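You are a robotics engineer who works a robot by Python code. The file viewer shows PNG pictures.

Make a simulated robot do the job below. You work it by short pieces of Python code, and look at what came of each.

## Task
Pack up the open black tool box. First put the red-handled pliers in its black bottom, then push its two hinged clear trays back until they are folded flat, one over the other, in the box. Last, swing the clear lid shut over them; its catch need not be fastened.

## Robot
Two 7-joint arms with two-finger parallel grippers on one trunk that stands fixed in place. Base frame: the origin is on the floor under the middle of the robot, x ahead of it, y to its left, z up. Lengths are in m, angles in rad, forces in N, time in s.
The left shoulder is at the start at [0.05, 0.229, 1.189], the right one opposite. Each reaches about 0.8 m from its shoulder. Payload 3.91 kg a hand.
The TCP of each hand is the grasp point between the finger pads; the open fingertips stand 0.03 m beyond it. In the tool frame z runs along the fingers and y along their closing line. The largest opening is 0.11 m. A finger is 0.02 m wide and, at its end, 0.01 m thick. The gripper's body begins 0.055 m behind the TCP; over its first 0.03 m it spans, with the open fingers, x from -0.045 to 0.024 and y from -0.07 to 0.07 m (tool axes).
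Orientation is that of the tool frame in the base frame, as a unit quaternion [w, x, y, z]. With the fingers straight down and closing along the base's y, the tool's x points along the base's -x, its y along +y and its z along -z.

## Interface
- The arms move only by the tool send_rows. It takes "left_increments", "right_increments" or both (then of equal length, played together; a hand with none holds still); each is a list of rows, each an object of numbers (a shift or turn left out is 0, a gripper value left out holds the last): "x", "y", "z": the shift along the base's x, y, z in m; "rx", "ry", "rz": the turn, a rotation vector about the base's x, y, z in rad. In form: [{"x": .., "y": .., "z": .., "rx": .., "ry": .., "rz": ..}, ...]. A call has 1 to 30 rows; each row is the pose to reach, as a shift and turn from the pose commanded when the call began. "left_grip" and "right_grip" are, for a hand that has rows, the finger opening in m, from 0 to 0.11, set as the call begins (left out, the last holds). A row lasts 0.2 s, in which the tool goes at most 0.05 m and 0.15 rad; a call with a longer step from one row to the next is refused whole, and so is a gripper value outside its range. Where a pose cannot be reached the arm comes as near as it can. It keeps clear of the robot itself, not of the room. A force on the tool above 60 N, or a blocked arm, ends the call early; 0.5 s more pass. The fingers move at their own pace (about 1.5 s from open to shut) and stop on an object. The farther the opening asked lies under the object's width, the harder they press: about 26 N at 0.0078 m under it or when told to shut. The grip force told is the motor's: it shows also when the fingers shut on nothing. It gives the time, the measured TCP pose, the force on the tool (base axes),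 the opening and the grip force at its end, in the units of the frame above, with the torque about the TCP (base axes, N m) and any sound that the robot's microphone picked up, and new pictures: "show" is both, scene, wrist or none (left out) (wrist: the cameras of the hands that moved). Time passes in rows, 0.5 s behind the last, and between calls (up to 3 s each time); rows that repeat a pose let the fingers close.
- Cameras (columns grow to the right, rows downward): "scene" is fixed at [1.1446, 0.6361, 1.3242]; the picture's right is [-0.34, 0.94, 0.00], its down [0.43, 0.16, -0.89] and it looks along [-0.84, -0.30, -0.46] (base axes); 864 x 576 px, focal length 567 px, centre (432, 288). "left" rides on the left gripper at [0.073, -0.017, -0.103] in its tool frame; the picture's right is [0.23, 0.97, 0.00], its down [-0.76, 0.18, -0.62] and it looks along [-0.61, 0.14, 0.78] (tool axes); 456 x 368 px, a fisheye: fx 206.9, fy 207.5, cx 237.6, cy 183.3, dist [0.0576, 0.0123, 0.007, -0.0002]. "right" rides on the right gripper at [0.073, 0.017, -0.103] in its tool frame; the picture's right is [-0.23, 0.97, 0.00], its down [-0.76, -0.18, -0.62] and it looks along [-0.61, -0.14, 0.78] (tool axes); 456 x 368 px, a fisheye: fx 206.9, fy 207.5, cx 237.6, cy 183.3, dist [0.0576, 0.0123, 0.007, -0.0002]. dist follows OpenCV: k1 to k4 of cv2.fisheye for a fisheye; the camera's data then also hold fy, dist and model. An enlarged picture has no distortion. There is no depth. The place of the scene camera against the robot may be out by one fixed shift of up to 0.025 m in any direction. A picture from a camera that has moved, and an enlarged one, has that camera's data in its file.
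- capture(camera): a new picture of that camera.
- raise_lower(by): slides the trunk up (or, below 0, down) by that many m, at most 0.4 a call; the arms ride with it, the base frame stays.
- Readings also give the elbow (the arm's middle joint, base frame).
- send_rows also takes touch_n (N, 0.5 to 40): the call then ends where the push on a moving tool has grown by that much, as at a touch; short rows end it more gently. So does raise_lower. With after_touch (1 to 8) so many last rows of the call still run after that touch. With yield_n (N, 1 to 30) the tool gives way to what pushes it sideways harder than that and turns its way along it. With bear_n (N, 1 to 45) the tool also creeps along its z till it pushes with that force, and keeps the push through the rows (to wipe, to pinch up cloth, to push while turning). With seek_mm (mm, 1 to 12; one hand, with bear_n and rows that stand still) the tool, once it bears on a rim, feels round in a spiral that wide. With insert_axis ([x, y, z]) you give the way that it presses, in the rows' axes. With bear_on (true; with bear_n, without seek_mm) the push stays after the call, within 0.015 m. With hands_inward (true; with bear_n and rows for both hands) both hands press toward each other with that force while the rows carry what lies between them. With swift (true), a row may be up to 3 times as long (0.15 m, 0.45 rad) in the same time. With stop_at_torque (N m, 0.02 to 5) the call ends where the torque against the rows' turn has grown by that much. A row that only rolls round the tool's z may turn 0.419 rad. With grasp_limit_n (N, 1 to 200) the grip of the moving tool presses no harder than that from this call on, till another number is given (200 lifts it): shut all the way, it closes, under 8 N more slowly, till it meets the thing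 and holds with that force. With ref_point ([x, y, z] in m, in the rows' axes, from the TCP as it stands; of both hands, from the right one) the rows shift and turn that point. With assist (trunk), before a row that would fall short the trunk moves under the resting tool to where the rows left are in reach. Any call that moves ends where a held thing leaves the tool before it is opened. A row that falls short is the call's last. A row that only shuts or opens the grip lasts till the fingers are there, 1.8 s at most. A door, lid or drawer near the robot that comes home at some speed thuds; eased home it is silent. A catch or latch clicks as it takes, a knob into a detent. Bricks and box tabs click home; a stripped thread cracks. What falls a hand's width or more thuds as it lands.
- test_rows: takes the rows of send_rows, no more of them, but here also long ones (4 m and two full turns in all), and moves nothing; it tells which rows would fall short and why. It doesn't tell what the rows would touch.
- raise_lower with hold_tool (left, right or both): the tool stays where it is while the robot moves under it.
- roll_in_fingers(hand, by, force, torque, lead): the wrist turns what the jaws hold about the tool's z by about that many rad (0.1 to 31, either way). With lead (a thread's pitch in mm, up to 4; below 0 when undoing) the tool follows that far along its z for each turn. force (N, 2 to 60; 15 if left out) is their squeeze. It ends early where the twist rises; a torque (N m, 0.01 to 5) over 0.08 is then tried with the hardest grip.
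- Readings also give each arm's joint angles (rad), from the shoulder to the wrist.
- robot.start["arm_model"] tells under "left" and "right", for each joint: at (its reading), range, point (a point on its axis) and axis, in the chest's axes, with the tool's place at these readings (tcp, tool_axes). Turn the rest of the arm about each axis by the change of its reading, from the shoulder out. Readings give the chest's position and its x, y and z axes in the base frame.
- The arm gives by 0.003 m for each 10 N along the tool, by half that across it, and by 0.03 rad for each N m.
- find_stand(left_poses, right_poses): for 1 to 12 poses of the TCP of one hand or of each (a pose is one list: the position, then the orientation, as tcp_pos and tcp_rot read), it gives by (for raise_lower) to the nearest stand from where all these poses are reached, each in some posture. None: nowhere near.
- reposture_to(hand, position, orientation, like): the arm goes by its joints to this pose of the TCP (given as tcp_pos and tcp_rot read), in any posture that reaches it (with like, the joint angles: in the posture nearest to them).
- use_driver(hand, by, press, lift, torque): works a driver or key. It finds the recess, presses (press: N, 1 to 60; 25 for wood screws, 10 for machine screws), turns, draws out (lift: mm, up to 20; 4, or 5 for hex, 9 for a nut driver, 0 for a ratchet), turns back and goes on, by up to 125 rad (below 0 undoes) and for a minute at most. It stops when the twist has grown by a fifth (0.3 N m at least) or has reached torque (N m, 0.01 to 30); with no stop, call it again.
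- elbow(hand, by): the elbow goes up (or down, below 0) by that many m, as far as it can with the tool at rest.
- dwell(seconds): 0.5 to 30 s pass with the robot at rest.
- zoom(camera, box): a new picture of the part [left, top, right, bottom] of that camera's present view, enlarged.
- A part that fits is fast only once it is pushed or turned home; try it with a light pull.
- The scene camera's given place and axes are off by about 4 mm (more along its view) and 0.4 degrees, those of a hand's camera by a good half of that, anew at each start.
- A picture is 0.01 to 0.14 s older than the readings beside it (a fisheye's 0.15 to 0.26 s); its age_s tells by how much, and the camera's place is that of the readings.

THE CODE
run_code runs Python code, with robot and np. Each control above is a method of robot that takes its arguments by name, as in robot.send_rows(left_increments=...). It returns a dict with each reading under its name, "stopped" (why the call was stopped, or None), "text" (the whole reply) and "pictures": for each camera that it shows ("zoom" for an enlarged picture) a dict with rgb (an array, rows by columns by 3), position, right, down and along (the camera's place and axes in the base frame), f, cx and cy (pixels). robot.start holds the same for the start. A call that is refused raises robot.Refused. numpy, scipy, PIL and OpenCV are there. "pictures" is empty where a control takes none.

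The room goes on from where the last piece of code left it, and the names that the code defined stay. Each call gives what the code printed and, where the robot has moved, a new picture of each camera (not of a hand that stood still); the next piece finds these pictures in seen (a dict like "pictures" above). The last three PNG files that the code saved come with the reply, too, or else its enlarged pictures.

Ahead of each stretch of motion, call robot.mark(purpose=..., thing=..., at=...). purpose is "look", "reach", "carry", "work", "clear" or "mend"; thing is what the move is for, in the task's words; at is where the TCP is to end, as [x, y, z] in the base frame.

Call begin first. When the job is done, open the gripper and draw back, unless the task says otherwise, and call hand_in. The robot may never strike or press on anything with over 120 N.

Request:
begin()

```text
The code runs in /workdir/runs/start0.
time: 0.0
left_tcp_pos: [0.3178, 0.441, 1.2556]
left_tcp_rot: [0.0, 0.0, 1.0, 0.0]
left_contact_force: [0.0, 0.3, -0.5]
left_wrist_torque: [0.01, -0.01, 0.03]
left_finger_gap: 0.1101
left_gripper_force: 0.0
left_joint angles: [0.202, 2.11, 0.192, 1.723, 2.182, -1.852, 0.237]
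left_elbow: [0.0367, 0.4913, 1.3529]
right_tcp_pos: [0.3495, 0.0449, 1.2182]
right_tcp_rot: [-0.001, -0.002, 1.0, 0.0]
right_contact_force: [-0.2, 0.3, -0.2]
right_wrist_torque: [-0.02, 0.02, -0.04]
right_finger_gap: 0.11
right_gripper_force: 0.1
right_joint angles: [1.99, 0.103, -1.323, 1.562, -1.14, 1.841, -1.569]
right_elbow: [0.3321, -0.2429, 1.3218]
trunk travel left (down, up): [-0.409, 0.094]
chest position: [0.001, -0.0004, 1.1885]
chest axes: [[1.0, 0.0004, 0.0], [-0.0004, 1.0, 0.0], [0.0, 0.0, 1.0]]
at 0 s; pictures: scene, right, left
```

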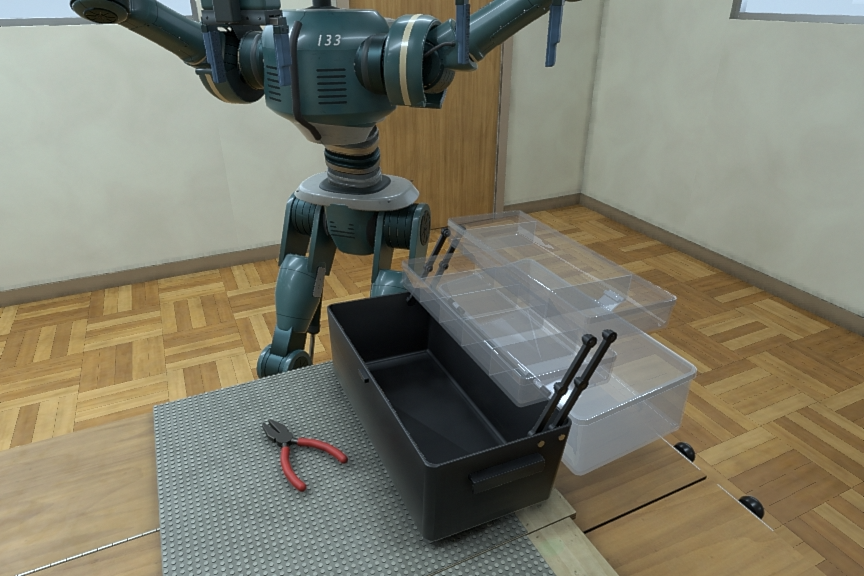

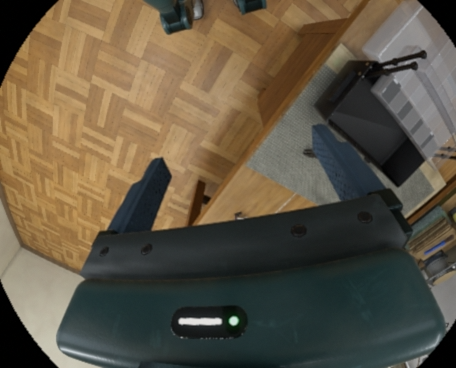

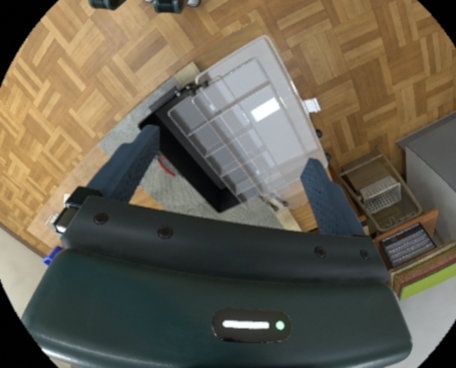

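```python
import json
for k,v in robot.start.items():
    if k!='pictures': print(k, v)
for k,p in robot.start['pictures'].items():
    print(k,{a:b for a,b in p.items() if a!='rgb'})
z1=robot.zoom(camera='scene',box=[310,190,720,560])
z2=robot.zoom(camera='scene',box=[490,290,710,490])
z3=robot.zoom(camera='scene',box=[380,195,570,345])
print(z1['text'])
```

```text
stopped None
text time: 0.0
left_tcp_pos: [0.3178, 0.441, 1.2556]
left_tcp_rot: [0.0, 0.0, 1.0, 0.0]
left_contact_force: [0.0, 0.3, -0.5]
left_wrist_torque: [0.01, -0.01, 0.03]
left_finger_gap: 0.1101
left_gripper_force: 0.0
left_joint angles: [0.202, 2.11, 0.192, 1.723, 2.182, -1.852, 0.237]
left_elbow: [0.0367, 0.4913, 1.3529]
right_tcp_pos: [0.3495, 0.0449, 1.2182]
right_tcp_rot: [-0.001, -0.002, 1.0, 0.0]
right_contact_force: [-0.2, 0.3, -0.2]
right_wrist_torque: [-0.02, 0.02, -0.04]
right_finger_gap: 0.11
right_gripper_force: 0.1
right_joint angles: [1.99, 0.103, -1.323, 1.562, -1.14, 1.841, -1.569]
right_elbow: [0.3321, -0.2429, 1.3218]
trunk travel left (down, up): [-0.409, 0.094]
chest position: [0.001, -0.0004, 1.1885]
chest axes: [[1.0, 0.0004, 0.0], [-0.0004, 1.0, 0.0], [0.0, 0.0, 1.0]]
time 0.0
left_tcp_pos [0.3178, 0.441, 1.2556]
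left_tcp_rot [0.0, 0.0, 1.0, 0.0]
left_contact_force [0.0, 0.3, -0.5]
left_wrist_torque [0.01, -0.01, 0.03]
left_finger_gap 0.1101
left_gripper_force 0.0
left_joint angles [0.202, 2.11, 0.192, 1.723, 2.182, -1.852, 0.237]
left_elbow [0.0367, 0.4913, 1.3529]
right_tcp_pos [0.3495, 0.0449, 1.2182]
right_tcp_rot [-0.001, -0.002, 1.0, 0.0]
right_contact_force [-0.2, 0.3, -0.2]
right_wrist_torque [-0.02, 0.02, -0.04]
right_finger_gap 0.11
right_gripper_force 0.1
right_joint angles [1.99, 0.103, -1.323, 1.562, -1.14, 1.841, -1.569]
right_elbow [0.3321, -0.2429, 1.3218]
trunk travel left (down, up) [-0.409, 0.094]
chest position [0.001, -0.0004, 1.1885]
chest axes [[1.0, 0.0004, 0.0], [-0.0004, 1.0, 0.0], [0.0, 0.0, 1.0]]
arm_model {'left': {'at': [0.20316, 2.1094, 0.19129, 1.72281, 2.18131, -1.85214, 0.23824], 'range': [[-1.15192, 2.96706], [-0.40143, 2.56563], [-2.56563, 2.56563], [0.03491, 2.51327], [-2.86234, 2.86234], [-2.00713, 2.00713], [-3.00197, 3.00197]], 'point': [[0.05, 0.1646, 0.0], [0.05, 0.229, 0.0], [0.0404, 0.3088, 0.0467], [0.0365, 0.4932, 0.1629], [0.1269, 0.4881, 0.2006], [0.3174, 0.4419, 0.2572], [0.3174, 0.4419, 0.2022]], 'axis': [[0.0, -1.0, 0.0], [0.9794, 0.0, 0.2017], [0.1035, -0.8584, -0.5024], [0.3562, 0.5036, -0.7871], [-0.9336, 0.2264, -0.2777], [-0.2356, -0.9718, 0.0], [0.0, 0.0, 1.0]], 'slides': [False, False, False, False, False, False, False], 'tcp': [0.3174, 0.4419, 0.0672], 'tool_axes': [[-1.0, -0.0003, 0.0], [-0.0003, 1.0, 0.0], [0.0, 0.0, -1.0]]}, 'right': {'at': [1.98968, 0.10245, -1.32226, 1.56224, -1.1397, 1.84185, -1.56975], 'range': [[-1.15192, 2.96706], [-0.40143, 2.56563], [-2.56563, 2.56563], [0.03491, 2.51327], [-2.86234, 2.86234], [-2.00713, 2.00713], [-3.00197, 3.00197]], 'point': [[0.05, -0.1646, 0.0], [0.05, -0.229, 0.0], [0.1345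, -0.2385, 0.0376], [0.3315, -0.2414, 0.1307], [0.3495, -0.1511, 0.1645], [0.3492, 0.0454, 0.2193], [0.3491, 0.0454, 0.1643]], 'axis': [[0.0, -1.0, 0.0], [0.4067, 0.0, -0.9135], [0.9088, -0.1022, 0.4046], [-0.4172, -0.2447, 0.8753], [-0.0018, 0.9633, 0.2684], [-1.0, -0.002, 0.0003], [-0.0003, 0.0007, -1.0]], 'slides': [False, False, False, False, False, False, False], 'tcp': [0.3491, 0.0455, 0.0293], 'tool_axes': [[-1.0, -0.001, 0.0003], [-0.001, 1.0, 0.0007], [-0.0003, 0.0007, -1.0]]}}
scene {'position': array([1.1446, 0.6361, 1.3242]), 'right': array([-0.3389,  0.9408,  0.    ]), 'down': array([ 0.4328,  0.1559, -0.8879]), 'along': array([-0.8353, -0.3009, -0.4601]), 'f': 566.8, 'cx': 432.0, 'cy': 288.0, 'age_s': 0.099}
right {'position': array([0.2772, 0.0619, 1.3219]), 'right': array([ 2.257e-01,  9.742e-01, -7.000e-04]), 'down': array([ 0.7621, -0.1762,  0.623 ]), 'along': array([ 0.6068, -0.1412, -0.7822]), 'f': 206.9, 'cx': 237.6, 'cy': 183.3, 'fy': 207.5, 'dist': array([ 0.0576,  0.0123,  0.007 , -0.0002]), 'model': 'fisheye', 'age_s': 0.192}
left {'position': array([0.2454, 0.4229, 1.359 ]), 'right': array([-2.280e-01,  9.737e-01, -1.000e-04]), 'down': array([0.7617, 0.1784, 0.6228]), 'along': array([ 0.6065,  0.142 , -0.7823]), 'f': 206.9, 'cx': 237.6, 'cy': 183.3, 'fy': 207.5, 'dist': array([ 0.0576,  0.0123,  0.007 , -0.0002]), 'model': 'fisheye', 'age_s': 0.202}
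1.56 times; it has an f, cx and cy of its own
at 0 s; pictures: 002_zoom.png, 003_zoom.png, 004_zoom.png
```

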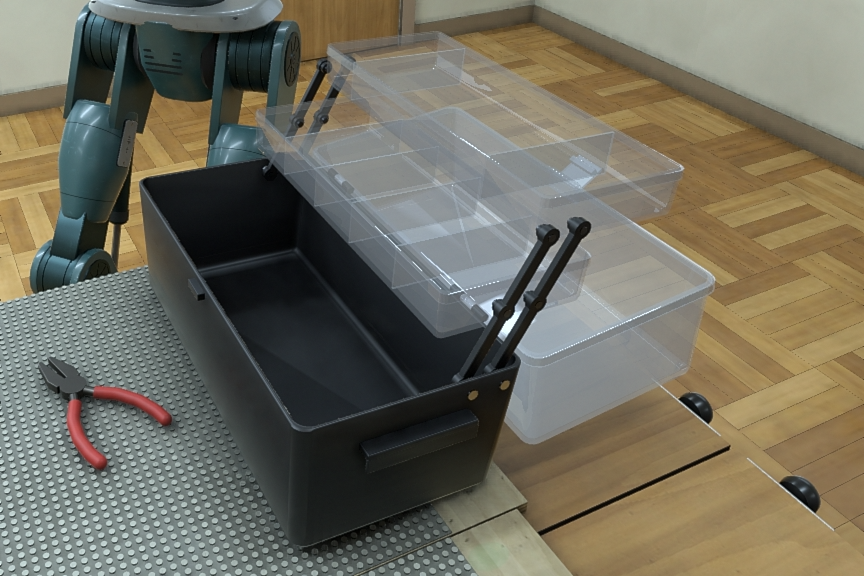

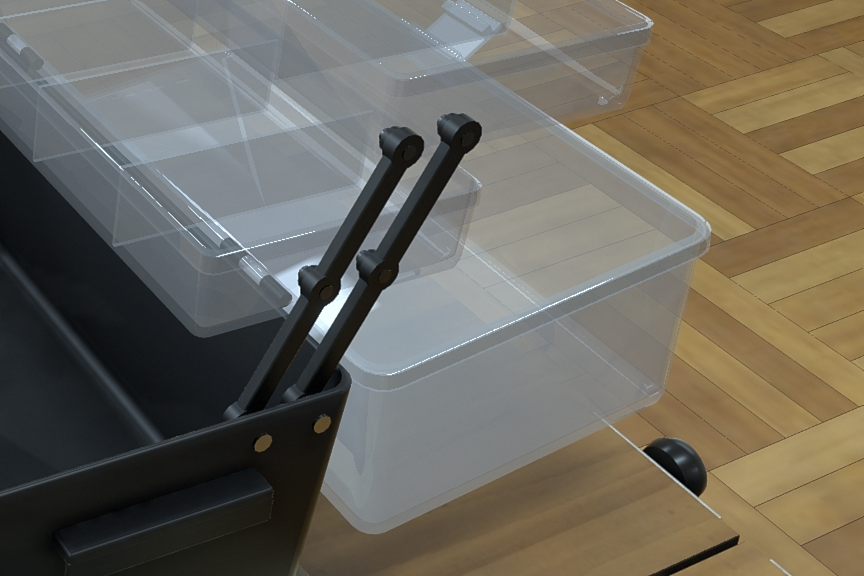

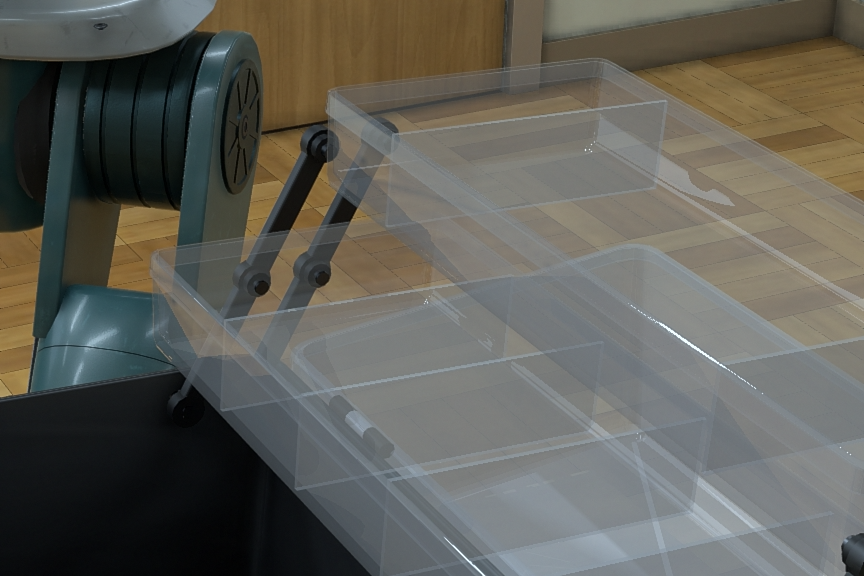

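```python
zl=robot.zoom(camera='left',box=[125,20,345,230])
zr=robot.zoom(camera='right',box=[295,0,456,200])
zp=robot.zoom(camera='scene',box=[240,400,375,500])
for z in (z1,z2,z3,zl,zr,zp):
    p=z['pictures']['zoom']; print(p['rgb'].shape,{a:b for a,b in p.items() if a!='rgb'})
```

```text
(576, 864, 3) {'position': array([1.1446, 0.6361, 1.3242]), 'right': array([-0.3389,  0.9408,  0.    ]), 'down': array([ 0.4328,  0.1559, -0.8879]), 'along': array([-0.8353, -0.3009, -0.4601]), 'f': 882.4, 'cx': 302.8, 'cy': 152.6, 'age_s': 0.099}
(576, 864, 3) {'position': array([1.1446, 0.6361, 1.3242]), 'right': array([-0.3389,  0.9408,  0.    ]), 'down': array([ 0.4328,  0.1559, -0.8879]), 'along': array([-0.8353, -0.3009, -0.4601]), 'f': 1632.4, 'cx': -51.8, 'cy': -5.8, 'age_s': 0.099}
(576, 864, 3) {'position': array([1.1446, 0.6361, 1.3242]), 'right': array([-0.3389,  0.9408,  0.    ]), 'down': array([ 0.4328,  0.1559, -0.8879]), 'along': array([-0.8353, -0.3009, -0.4601]), 'f': 2176.5, 'cx': 266.9, 'cy': 357.1, 'age_s': 0.099}
(456, 456, 3) {'position': array([0.2454, 0.4229, 1.359 ]), 'right': array([-2.280e-01,  9.737e-01, -1.000e-04]), 'down': array([0.7617, 0.1784, 0.6228]), 'along': array([ 0.6065,  0.142 , -0.7823]), 'f': 324.7, 'cx': 234.3, 'cy': 356.9, 'age_s': 0.202}
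(456, 456, 3) {'position': array([0.2772, 0.0619, 1.3219]), 'right': array([ 2.257e-01,  9.742e-01, -7.000e-04]), 'down': array([ 0.7621, -0.1762,  0.623 ]), 'along': array([ 0.6068, -0.1412, -0.7822]), 'f': 201.9, 'cx': 23.0, 'cy': 432.6, 'age_s': 0.192}
(576, 864, 3) {'position': array([1.1446, 0.6361, 1.3242]), 'right': array([-0.3389,  0.9408,  0.    ]), 'down': array([ 0.4328,  0.1559, -0.8879]), 'along': array([-0.8353, -0.3009, -0.4601]), 'f': 3264.7, 'cx': 1149.1, 'cy': -645.1, 'age_s': 0.099}
at 0 s; pictures: 005_zoom.png, 006_zoom.png, 007_zoom.png
```

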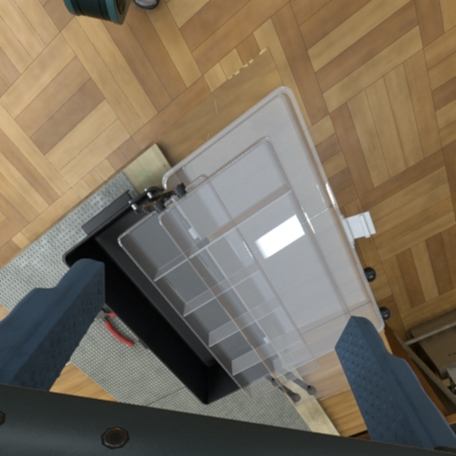

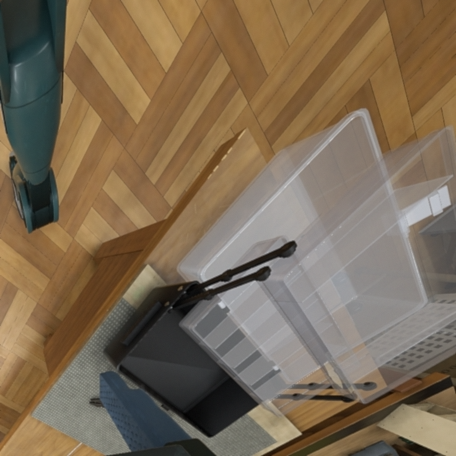

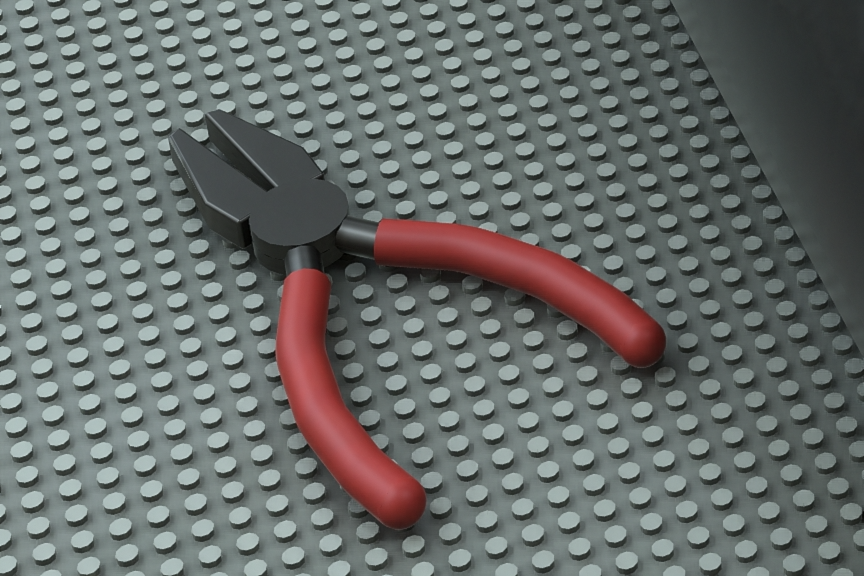

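```python
import cv2
from PIL import Image, ImageDraw
from scipy.spatial.transform import Rotation as Rot
def ray(p,u,v):
    if p.get('model')=='fisheye':
        K=np.array([[p['f'],0,p['cx']],[0,p['fy'],p['cy']],[0,0,1.]])
        xy=cv2.fisheye.undistortPoints(np.array([[[u,v]]],float),K,np.array(p['dist'],float))[0,0]
    else:
        xy=((u-p['cx'])/p['f'],(v-p['cy'])/p['f'])
    d=xy[0]*np.array(p['right'])+xy[1]*np.array(p['down'])+np.array(p['along'])
    return np.array(p['position']),d/np.linalg.norm(d)
def proj(p,X):
    X=np.atleast_2d(X)-np.array(p['position'])
    c=np.stack([X@p['right'],X@p['down'],X@p['along']],1)
    if p.get('model')=='fisheye':
        r=np.hypot(c[:,0],c[:,1]); th=np.arctan2(r,c[:,2]); k=p['dist']
        td=th*(1+k[0]*th**2+k[1]*th**4+k[2]*th**6+k[3]*th**8)
        return np.stack([p['cx']+p['f']*td*c[:,0]/r,p['cy']+p['fy']*td*c[:,1]/r],1)
    return np.stack([p['cx']+p['f']*c[:,0]/c[:,2],p['cy']+p['f']*c[:,1]/c[:,2]],1)
def tri(rays):
    A=np.zeros((3,3));b=np.zeros(3)
    for o,d in rays:
        M=np.eye(3)-np.outer(d,d);A+=M;b+=M@o
    X=np.linalg.solve(A,b)
    return X,[float(np.linalg.norm(np.cross(X-o,d))) for o,d in rays]
def onz(p,u,v,z):
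    o,d=ray(p,u,v);return o+d*(z-o[2])/d[2]
def Z(cam,box): return robot.zoom(camera=cam,box=box)['pictures']['zoom']
def up(p,s=2):
    q=dict(p);q['rgb']=cv2.resize(p['rgb'],None,fx=s,fy=s,interpolation=cv2.INTER_CUBIC)
    q['f']=p['f']*s;q['cx']=p['cx']*s;q['cy']=p['cy']*s
    if 'fy' in p:q['fy']=p['fy']*s
    return q
def save(p,n,gamma=1.0):
    a=(255*(p['rgb']/255.)**gamma).astype(np.uint8);Image.fromarray(a).save(n)
L1=up(Z('left',[130,70,230,170]));save(L1,'L1.png',.7)
L2=up(Z('left',[205,140,305,240]));save(L2,'L2.png',.7)
L3=up(Z('left',[220,25,335,140]));save(L3,'L3.png',.9)
```

```text
at 0 s; pictures: L1.png, L2.png, L3.png
```

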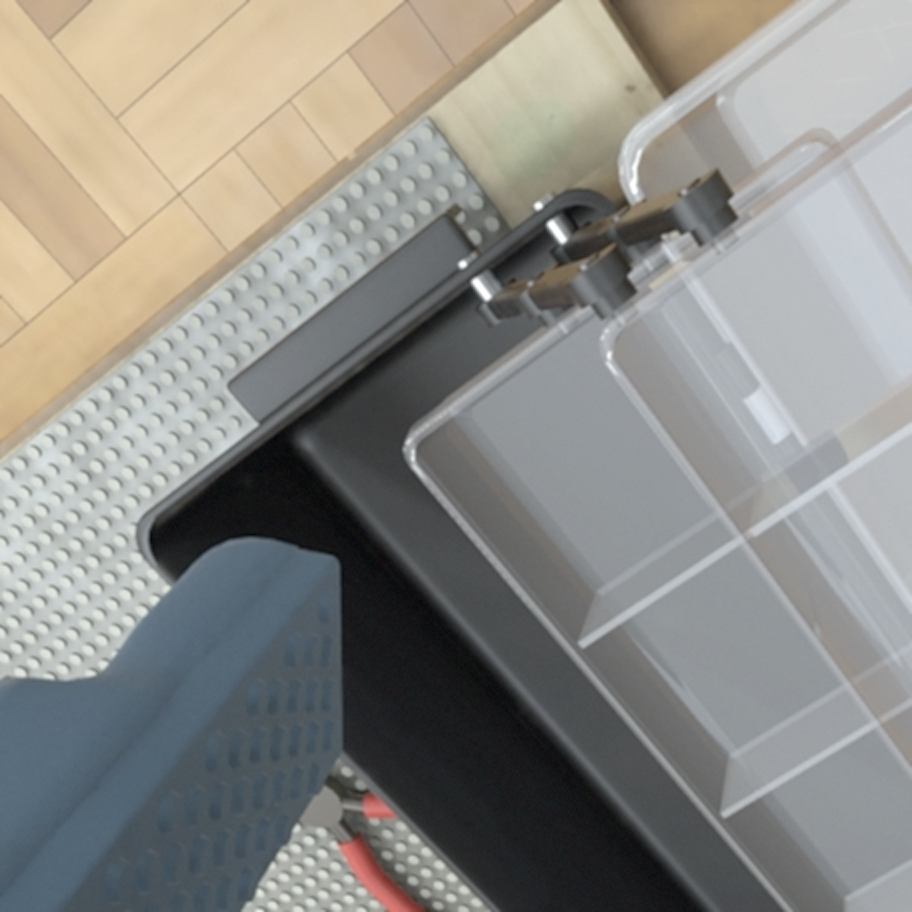

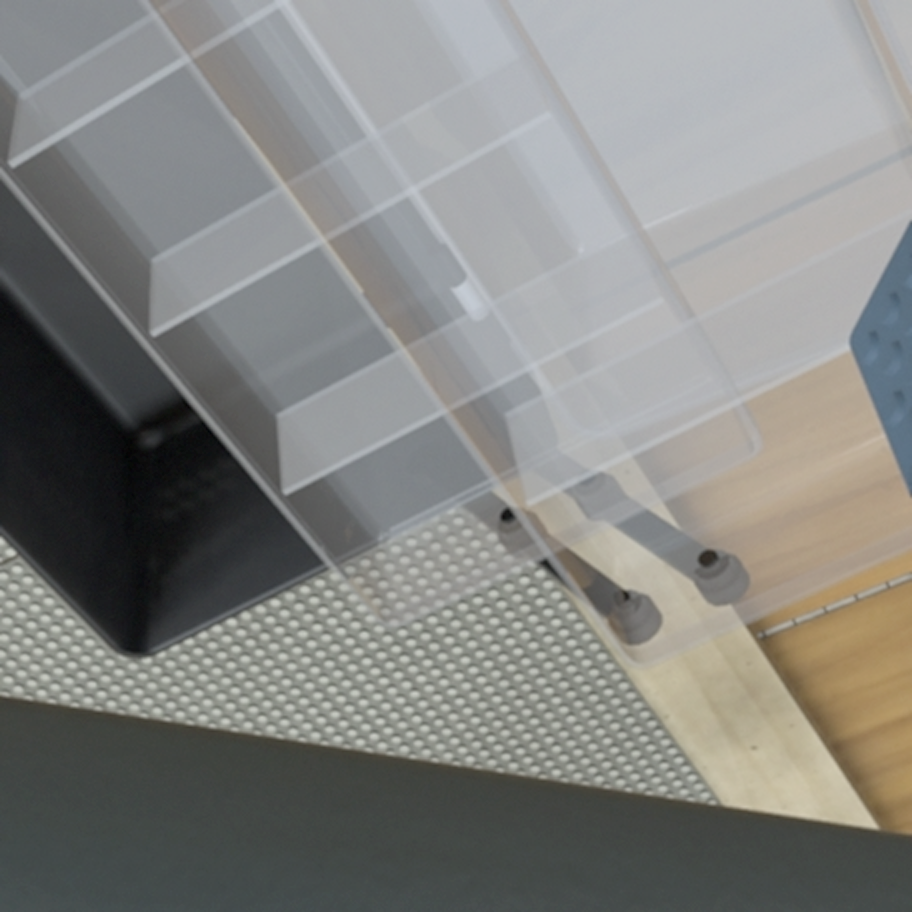

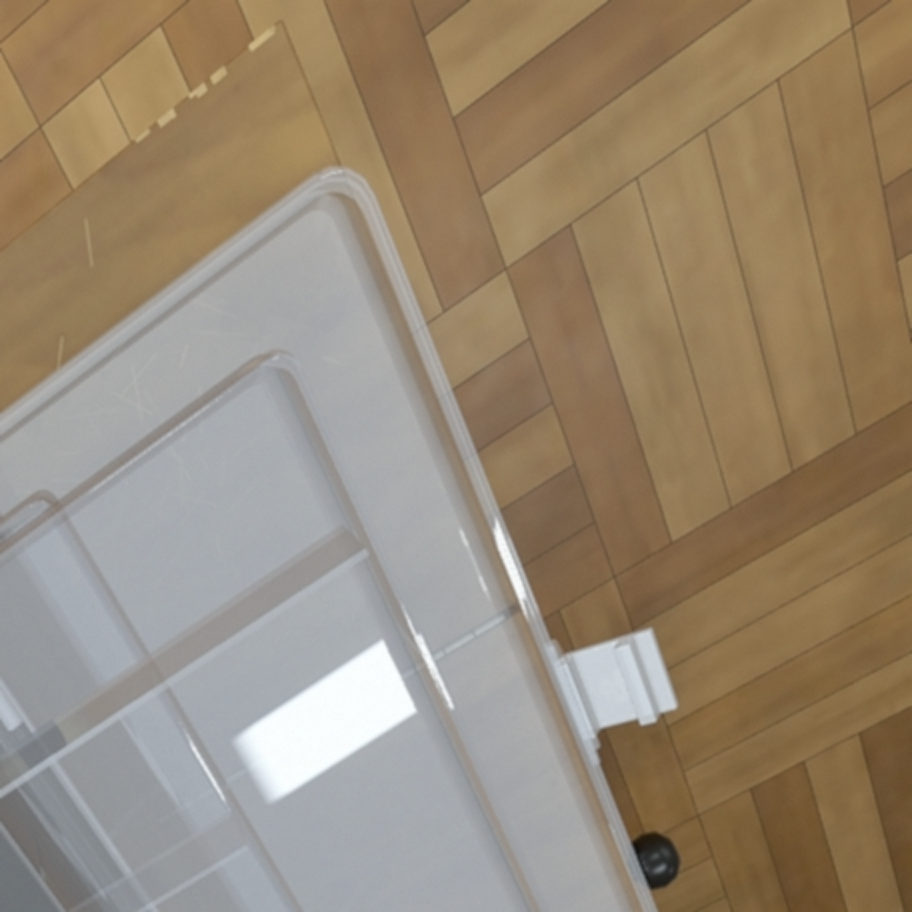

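```python
R1=up(Z('right',[345,35,435,105]));save(R1,'R1.png',.7)
R2=up(Z('right',[385,120,455,195]));save(R2,'R2.png',.7)
R3=up(Z('right',[245,60,365,185]));save(R3,'R3.png',.7)
```

```text
at 0 s; pictures: R1.png, R2.png, R3.png
```

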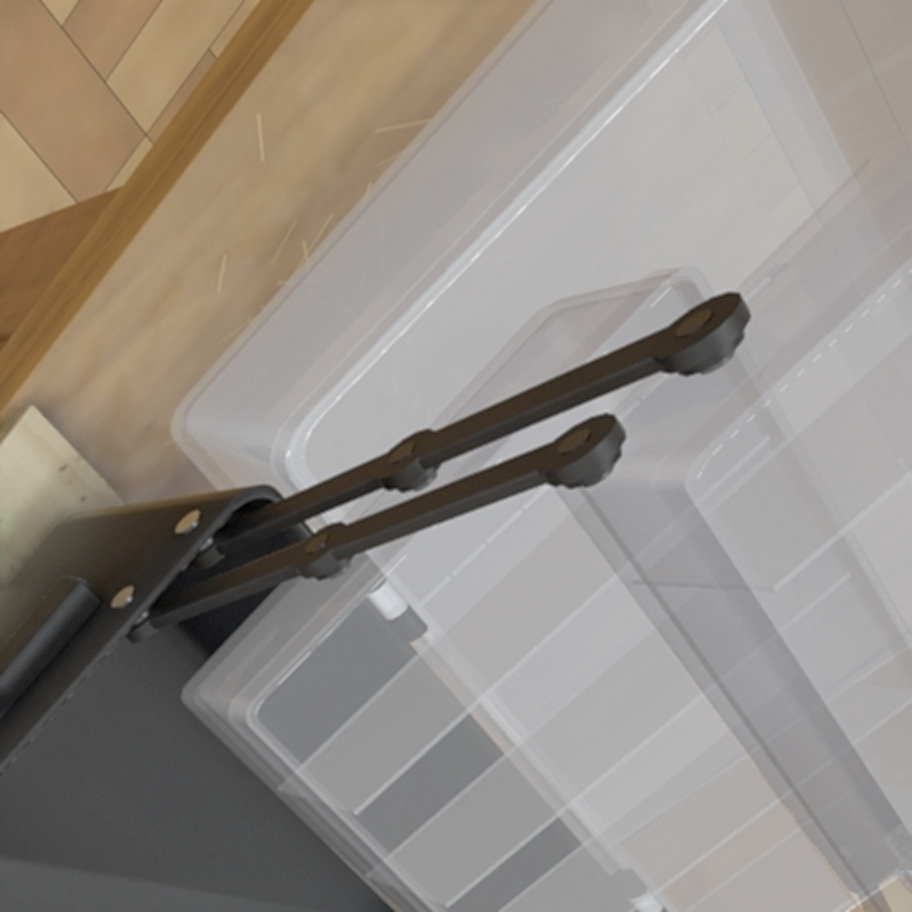

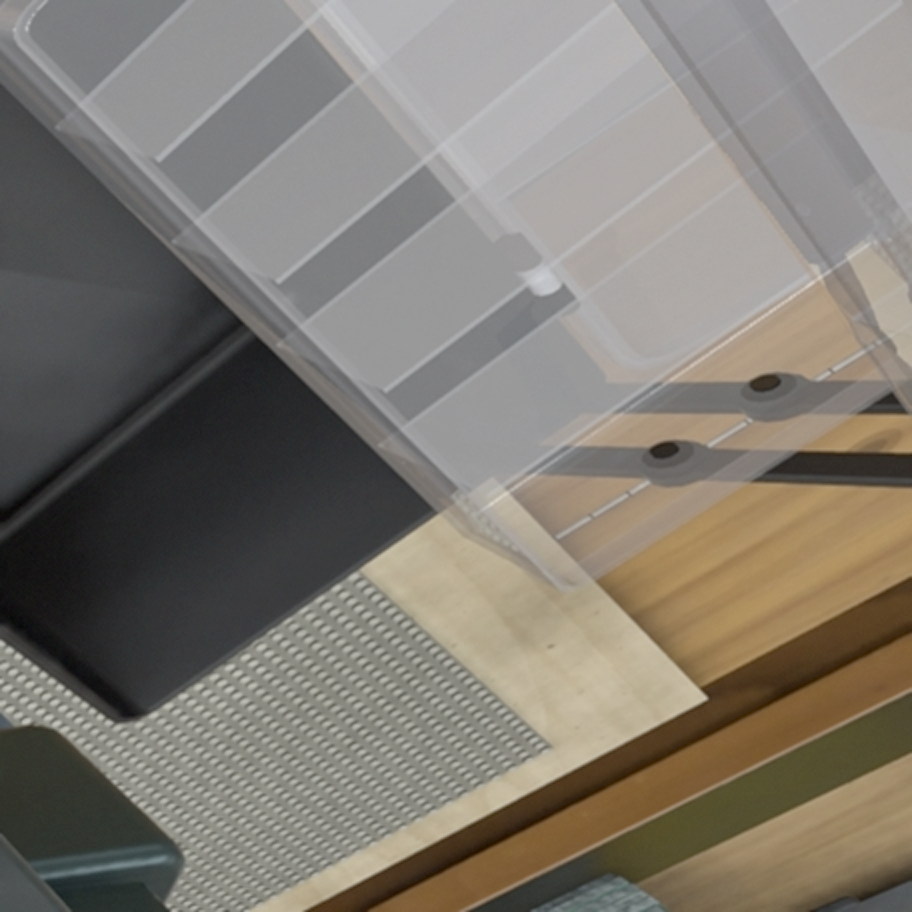

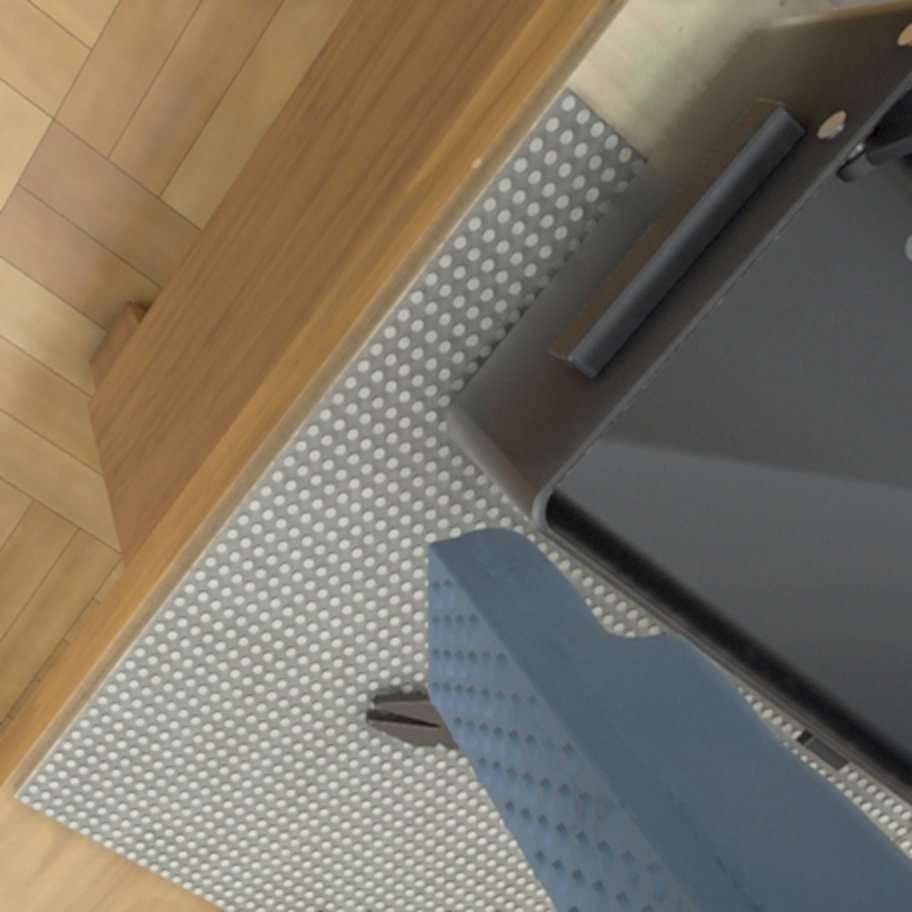

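```python
np.set_printoptions(precision=4,suppress=True)
S0=robot.start['pictures']['scene']
S1,S2,S3,SP=[z['pictures']['zoom'] for z in (z1,z2,z3,zp)]
ZL,ZR=[z['pictures']['zoom'] for z in (zl,zr)]
pts={
'pinF':[(L1,467,261),(R1,122,597)],
'pinR':[(L1,544,202),(R1,188,521)],
'matNL':[(L1,428,117),(R3,568,88)],
'boxNF':[(L1,138,527),(R3,533,518)],
'boxFF':[(L2,135,657),(R2,125,721)],
'topR':[(L1,700,183),(R1,694,322)],
'topF':[(L1,597,257),(R1,574,438)],
'farmidF':[(L2,507,517),(R2,664,451)],
'div1':[(L1,583,644),(R2,158,160)],
'div2':[(L1,724,814),(R2,277,281)],
'div3':[(L2,154,333),(R2,385,390)],
'lidN':[(L3,343,168),(ZR,364,109)],
'utrayN':[(L3,281,351),(ZR,451,128)],
}
P={}
for k,v in pts.items():
    P[k],e=tri([ray(*a) for a in v]);print(k,P[k],np.round(e,4))
sc={'boxNF':(S1,140,181),'boxFF':(S1,299,431)}
for k,a in sc.items():
    o,d=ray(*a);r=P[k]-o;print(k,'offset',r-d*(r@d))
for nm,v in {'matNR':[(R3,17,797),(S0,153,405)],'tip1':[(R3,368,716),(SP,173,134)],'tip2':[(R3,372,702),(SP,208,114)],'h1':[(L1,347,843),(SP,307,275)],'h2':[(L1,366,805),(SP,378,240)]}.items():
    print(nm,tri([ray(*a) for a in v]))
```

```text
pinF [0.3834 0.3105 0.8805] [0.001 0.001]
pinR [0.3636 0.3304 0.8788] [0.001 0.001]
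matNL [0.3732 0.2714 0.7738] [0.0006 0.0006]
boxNF [0.4793 0.2205 0.8988] [0.0018 0.0018]
boxFF [0.7363 0.4783 0.8991] [0.0001 0.0001]
topR [0.3269 0.383  0.9835] [0.0003 0.0003]
topF [0.3462 0.3629 0.9852] [0.0004 0.0004]
farmidF [0.6056 0.5768 0.9373] [0.0002 0.0002]
div1 [0.4545 0.363  0.9568] [0.0002 0.0002]
div2 [0.4996 0.4083 0.9572] [0.0003 0.0003]
div3 [0.5445 0.4537 0.9579] [0.0001 0.0001]
lidN [0.2235 0.4727 0.9122] [0. 0.]
utrayN [0.2648 0.4582 1.0099] [0.0007 0.0007]
boxNF offset [ 0.0002 -0.0038  0.0033]
boxFF offset [-0.0026 -0.009   0.0055]
matNR (array([0.6435, 0.0039, 0.7676]), [0.0007397469805976056, 0.0007397469805975075])
tip1 (array([0.6296, 0.1909, 0.7754]), [0.00014603196604371548, 0.00014603196604365092])
tip2 (array([0.6209, 0.1939, 0.7756]), [0.001267549605419474, 0.0012675496054194626])
h1 (array([0.6632, 0.2477, 0.7786]), [0.003931080342075172, 0.003931080342075207])
h2 (array([0.6441, 0.2548, 0.7751]), [0.0039035065245990076, 0.003903506524599054])
at 0 s; pictures: none, as the robot has not moved
```

```python
S4=Z('scene',[505,320,665,460]);save(S4,'S4.png',.7)
S5=Z('scene',[315,215,480,325]);save(S5,'S5.png',.6)
S6=Z('scene',[545,260,710,390]);save(S6,'S6.png',1)
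```

```text
at 0 s; pictures: S4.png, S5.png, S6.png
```

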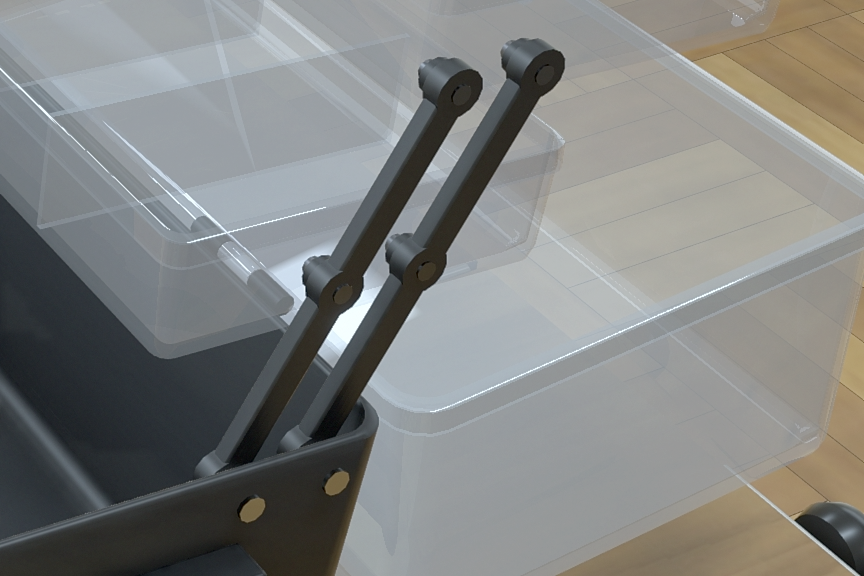

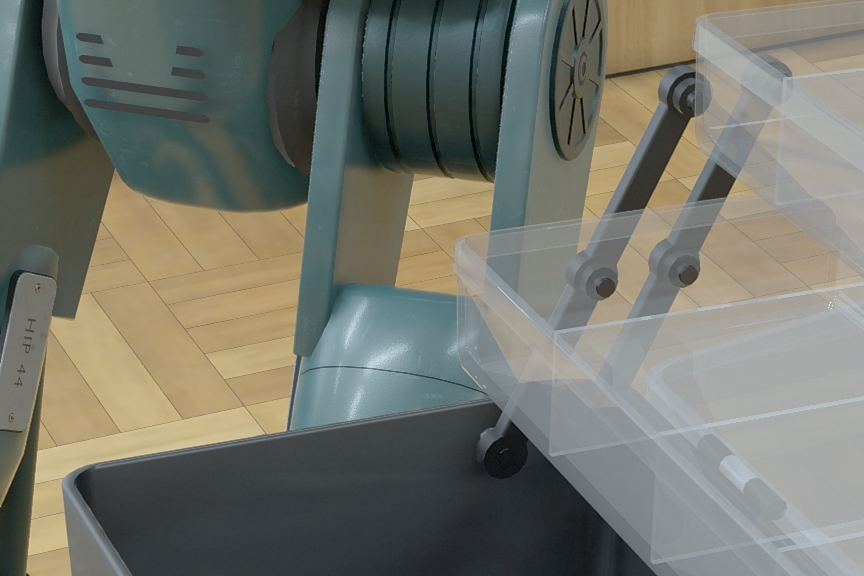

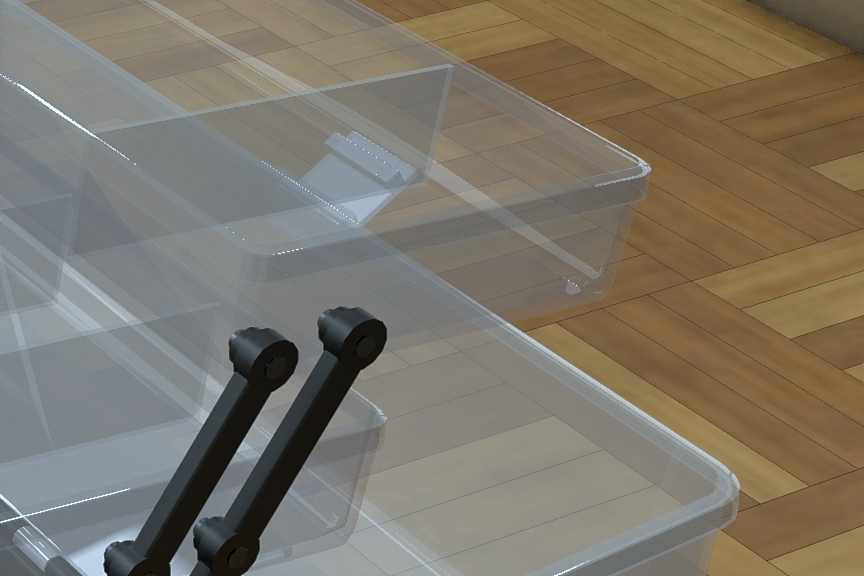

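```python
from scipy.optimize import least_squares
camof={id(x):'s' for x in (S0,S1,S2,S3,S4,S5,S6,SP)}
camof.update({id(x):'l' for x in (L1,L2,L3,ZL)});camof.update({id(x):'r' for x in (R1,R2,R3,ZR)})
obs=dict(pts)
obs['farmidR']=[(R2,765,383),(L2,588,478)]
del obs['farmidR']
obs['div1']=[(L1,583,644),(R2,158,160),(S3,224,320)]
obs['div2']=[(L1,724,814),(R2,277,281),(S3,298,394)]
obs['div4']=[(L2,285,492),(S4,51,116)]
obs['matNR']=[(R3,17,797),(S0,153,405.5)]
obs['tip1']=[(R3,368,716),(SP,173,134)]
obs['h1']=[(L1,347,843),(SP,307,275)]
obs['h2']=[(L1,366,805),(SP,378,240)]
obs['boxFF']=[(L2,135,655),(R2,125,719),(S1,299,430)]
obs['boxNF']=[(L1,141,527),(R3,537,518),(S5,68,476)]
obs['udiv1']=[(L3,368,552),(S3,667,101)]
obs['latch1']=[(L3,653,629),(S6,352,132)]
obs['latch2']=[(L3,678,707),(S6,422,175)]
names=list(obs)
def corr(p,x):
    q=dict(p);R=Rot.from_rotvec(x[3:]).as_matrix()
    q['position']=p['position']+x[:3]
    for k in('right','down','along'):q[k]=R@p[k]
    return q
def res(x):
    C={'s':x[:6],'l':x[6:12],'r':x[12:18]};r=[]
    for i,n in enumerate(names):
        X=x[18+3*i:21+3*i]
        for p,u,v in obs[n]:
            o,d=ray(corr(p,C[camof[id(p)]]),u,v);r+=list(np.cross(X-o,d)/0.001)
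    r+=list(x[:3]/.015)+list(x[3:6]/.005)+list(x[6:9]/.0015)+list(x[9:12]/.003)+list(x[12:15]/.0015)+list(x[15:18]/.003)
    return np.array(r)
x0=np.concatenate([np.zeros(18)]+[tri([ray(*a) for a in obs[n]])[0] for n in names])
sol=least_squares(res,x0,loss='soft_l1');x=sol.x
CC={'s':x[:6],'l':x[6:12],'r':x[12:18]};print(CC)
def cr(p,c=None): return corr(p,CC[c or camof[id(p)]])
for i,n in enumerate(names):
    P[n]=x[18+3*i:21+3*i];print(n,P[n],np.round(tri([ray(cr(p),u,v) for p,u,v in obs[n]])[1],4))
d=P['div4']-P['div1'];print(np.degrees(np.arctan2(d[1],d[0])));d=P['boxFF']-P['boxNF'];print(np.degrees(np.arctan2(d[1],d[0])),np.linalg.norm(d))
```

```text
{'s': array([-0.0142, -0.0116, -0.0089, -0.0031, -0.0011, -0.0009]), 'l': array([0.0001, 0.0003, 0.    , 0.0021, 0.0009, 0.0002]), 'r': array([ 0.    , -0.0002,  0.0001, -0.0006, -0.0008,  0.0004])}
pinF [0.384  0.3113 0.878 ] [0.0007 0.0007]
pinR [0.3641 0.3313 0.8763] [0.0007 0.0007]
matNL [0.3738 0.2722 0.7702] [0.0002 0.0002]
boxNF [0.4797 0.2222 0.8974] [0.0024 0.0025 0.0001]
boxFF [0.7366 0.4792 0.8977] [0.0005 0.0003 0.0003]
topR [0.3272 0.384  0.9819] [0.0001 0.0001]
topF [0.3466 0.3639 0.9836] [0.0002 0.0002]
farmidF [0.6071 0.5788 0.9355] [0. 0.]
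div1 [0.455  0.3638 0.9556] [0.0003 0.0002 0.0002]
div2 [0.5004 0.4091 0.9558] [0.0005 0.0002 0.0006]
div3 [0.5456 0.455  0.9562] [0.0001 0.0001]
lidN [0.2232 0.4742 0.9099] [0.0002 0.0002]
utrayN [0.2648 0.4594 1.0084] [0.0008 0.0008]
div4 [0.5953 0.5041 0.9554] [0.0003 0.0003]
matNR [0.6409 0.0045 0.7718] [0.0001 0.0001]
tip1 [0.6274 0.189  0.7801] [0.0004 0.0004]
h1 [0.6609 0.2475 0.7829] [0.0006 0.0006]
h2 [0.6421 0.2544 0.7792] [0.0005 0.0005]
udiv1 [0.3018 0.4961 1.0039] [0.0003 0.0003]
latch1 [0.3168 0.6193 0.9138] [0.0005 0.0005]
latch2 [0.3394 0.6428 0.9125] [0.0005 0.0005]
45.00446315891518
45.02173820723364 0.36341171781597914
at 0 s; pictures: none, as the robot has not moved
```

```python
s2=np.sqrt(.5);UA=np.array([s2,s2,0]);UB=np.array([-s2,s2,0]);UZ=np.array([0,0,1.])
M=np.stack([UA,UB,UZ],1)
def B(X): return np.asarray(X)@M
def W(*q):
    q=np.asarray(q[0] if len(q)==1 else q,float);return q@M.T
for n in names: print(n,B(P[n]))
def onpl(p,u,v,ax,val,c=None):
    o,d=ray(cr(p,c),u,v);o=B(o);d=B(d);return o+d*(val-o[ax])/d[ax]
ac=(B(P['latch1'])[0]+B(P['latch2'])[0])/2;ac2=(B(P['boxNF'])[0]+B(P['boxFF'])[0])/2
print(ac,ac2)
apin=2*ac-B(P['pinF'])[0];alink=2*ac-B(P['topF'])[0]
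print('pins',onpl(S4,253,509,0,apin),onpl(S4,337,482,0,apin))
print('mid',onpl(S4,343,294,0,alink),onpl(S4,427,271,0,alink))
print('top',onpl(S4,462,94,0,alink),onpl(S4,545,74,0,alink))
for nm,(u,v) in {'tip1':(173,134),'tip2':(208,114),'pivot':(298,212),'h1':(307,275),'h2':(378,240),'h1m':(303,360),'h2m':(475,250),'h1e':(400,500),'h2e':(640,340)}.items():
    print(nm,onpl(SP,u,v,2,.780),W(onpl(SP,u,v,2,.780)))
```

```text
pinF [ 0.4917 -0.0513  0.878 ]
pinR [ 0.4917 -0.0232  0.8763]
matNL [ 0.4568 -0.0719  0.7702]
boxNF [ 0.4963 -0.1821  0.8974]
boxFF [ 0.8597 -0.182   0.8977]
topR [0.5029 0.0402 0.9819]
topF [0.5023 0.0122 0.9836]
farmidF [ 0.8386 -0.02    0.9355]
div1 [ 0.579  -0.0645  0.9556]
div2 [ 0.6431 -0.0646  0.9558]
div3 [ 0.7076 -0.0641  0.9562]
lidN [0.4932 0.1775 0.9099]
utrayN [0.5121 0.1376 1.0084]
div4 [ 0.7774 -0.0645  0.9554]
matNR [ 0.4564 -0.4501  0.7718]
tip1 [ 0.5773 -0.31    0.7801]
h1 [ 0.6424 -0.2923  0.7829]
h2 [ 0.6339 -0.2741  0.7792]
udiv1 [0.5642 0.1373 1.0039]
latch1 [0.6619 0.2139 0.9138]
latch2 [0.6946 0.2146 0.9125]
0.6782325029618721 0.6780390859054227
pins [ 0.8648 -0.0498  0.879 ] [ 0.8648 -0.0224  0.8776]
mid [ 0.8541 -0.0193  0.9324] [0.8541 0.0085 0.9308]
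top [0.8541 0.0114 0.9863] [0.8541 0.039  0.9848]
tip1 [ 0.577  -0.3104  0.78  ] [0.6275 0.1885 0.78  ]
tip2 [ 0.5732 -0.3013  0.78  ] [0.6184 0.1923 0.78  ]
pivot [ 0.6177 -0.2888  0.78  ] [0.641  0.2326 0.78  ]
h1 [ 0.6397 -0.2915  0.78  ] [0.6585 0.2463 0.78  ]
h2 [ 0.6353 -0.2739  0.78  ] [0.6429 0.2556 0.78  ]
h1m [ 0.6662 -0.2981  0.78  ] [0.6819 0.2603 0.78  ]
h2m [ 0.6483 -0.2542  0.78  ] [0.6382 0.2787 0.78  ]
h1e [ 0.7158 -0.2884  0.78  ] [0.7101 0.3023 0.78  ]
h2e [ 0.6927 -0.2281  0.78  ] [0.6511 0.3285 0.78  ]
at 0 s; pictures: none, as the robot has not moved
```

```python
def T(*v): 
    X,e=tri([ray(cr(p),u,w) for p,u,w in v]);return B(X),np.round(e,4)
print('upper near front',T((L1,603,335),(R1,688,480),(S5,697,20)))
print('lower near front',T((L1,405,442),(R1,248,712),(S5,457,242)))
print('lower near back',T((L1,822,128),(R1,688,268)))
print('upper near back',T((L3,281,351),(S3,603,59)))
print('lower far back',T((L2,762,452),(S4,563,141)))
print('upper far front',T((L2,640,668),(S6,255,255)))
print('lid near hinge corner',T((L1,620,150),(R1,280,455),(S5,652,372)))
print('lid near outer',T((L3,343,168),(S3,643,245)))
print('hinge near',T((L1,768,417),(R1,387,601),(S5,737,470)))
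print('hinge far',T((L2,470,300),(R2,541,279),(S4,238,263)))
print('upper far back rim',onpl(S6,650,165,0,.844),'lip',onpl(S6,647,195,0,.844),'bottom',onpl(S6,612,300,0,.84))
print('lid far outer rim',onpl(S6,738,485,0,.863),onpl(S6,735,520,0,.863),'bottom',onpl(S2,662,400,0,.857),onpl(S2,368,533,0,.857))
print('lower far front',onpl(S4,175,243,0,.844),onpl(S4,165,358,0,.84))
print('box far back',onpl(S4,377,418,0,.860),'bottom',onpl(S1,302,548,0,.857),onpl(S1,486,480,0,.857))
print('floor',onpl(S1,298,250,0,.502))
```

```text
upper near front (array([0.5136, 0.0109, 1.0115]), array([0.0011, 0.0012, 0.0002]))
lower near front (array([ 0.513 , -0.0662,  0.9558]), array([0.0005, 0.0004, 0.0004]))
lower near back (array([0.5122, 0.063 , 0.9495]), array([0.0011, 0.0011]))
upper near back (array([0.5125, 0.1394, 1.0048]), array([0.0013, 0.0013]))
lower far back (array([0.8427, 0.0615, 0.9502]), array([0., 0.]))
upper far front (array([0.8428, 0.0109, 1.0116]), array([0.0005, 0.0005]))
lid near hinge corner (array([0.4939, 0.0047, 0.8878]), array([0.0013, 0.0025, 0.0018]))
lid near outer (array([0.4944, 0.18  , 0.9034]), array([0.002, 0.002]))
hinge near (array([ 0.5689, -0.0019,  0.8922]), array([0.0008, 0.0005, 0.0005]))
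hinge far (array([ 0.7876, -0.0018,  0.8921]), array([0.0004, 0.001 , 0.0008]))
upper far back rim [0.844  0.1373 1.0071] lip [0.844  0.1387 0.9979] bottom [0.84   0.1392 0.9637]
lid far outer rim [0.863  0.1766 0.9068] [0.863  0.1792 0.8941] bottom [0.857  0.1823 0.8059] [0.857  0.0172 0.7958]
lower far front [ 0.844  -0.0672  0.9574] [ 0.84   -0.0643  0.9164]
box far back [ 0.86   -0.0071  0.8905] bottom [ 0.857  -0.1794  0.7825] [ 0.857  -0.0218  0.7748]
floor [ 0.502  -0.0173  0.7729]
at 0 s; pictures: none, as the robot has not moved
```

```python
L4=up(Z('left',[285,78,340,133]));save(L4,'L4.png',1.3)
u,v=proj(robot.start['pictures']['right'],W(.678,.2,.91))[0];print(u,v)
try:
    R4=up(Z('right',[416,35,456,85]));save(R4,'R4.png',1.2)
except Exception as e: print(e)
S7=Z('scene',[585,275,645,315]);a=S7['rgb'].astype(float);a=np.clip((a-80)*2.4,0,255).astype(np.uint8);Image.fromarray(a).save('S7.png')
camof.update({id(L4):'l',id(R4):'r',id(S7):'s'})
AM=robot.start['arm_model']
def fk(q,h='left',full=False):
    m=AM[h];R=np.eye(3);t=np.zeros(3);ps=[];ax=[]
    for i in range(7):
        p=np.array(m['point'][i]);a=np.array(m['axis'][i]);a=a/np.linalg.norm(a)
        ps.append(R@p+t);ax.append(R@a)
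        Ri=Rot.from_rotvec(a*(q[i]-m['at'][i])).as_matrix()
        t=t+R@(p-Ri@p);R=R@Ri
    X=R@np.array(m['tcp'])+t;Rt=R@np.array(m['tool_axes']).T
    return (X,Rt,np.array(ps),np.array(ax)) if full else (X,Rt)
q0=np.array(AM['left']['at'])
for e in (0.035,.2,.4,.6,.8,1.0):
    q=q0.copy();q[3]=e;X,Rt,ps,ax=fk(q,full=True);print(e,np.linalg.norm(ps[5]-ps[1]))
```

```text
471.2933935157771 53.735276599938146
0.035 0.6106906018295151
0.2 0.6110251917754685
0.4 0.6058617369879993
0.6 0.5946463835086926
0.8 0.5774912885043121
1.0 0.554568023594943
at 0 s; pictures: L4.png, R4.png, S7.png
```

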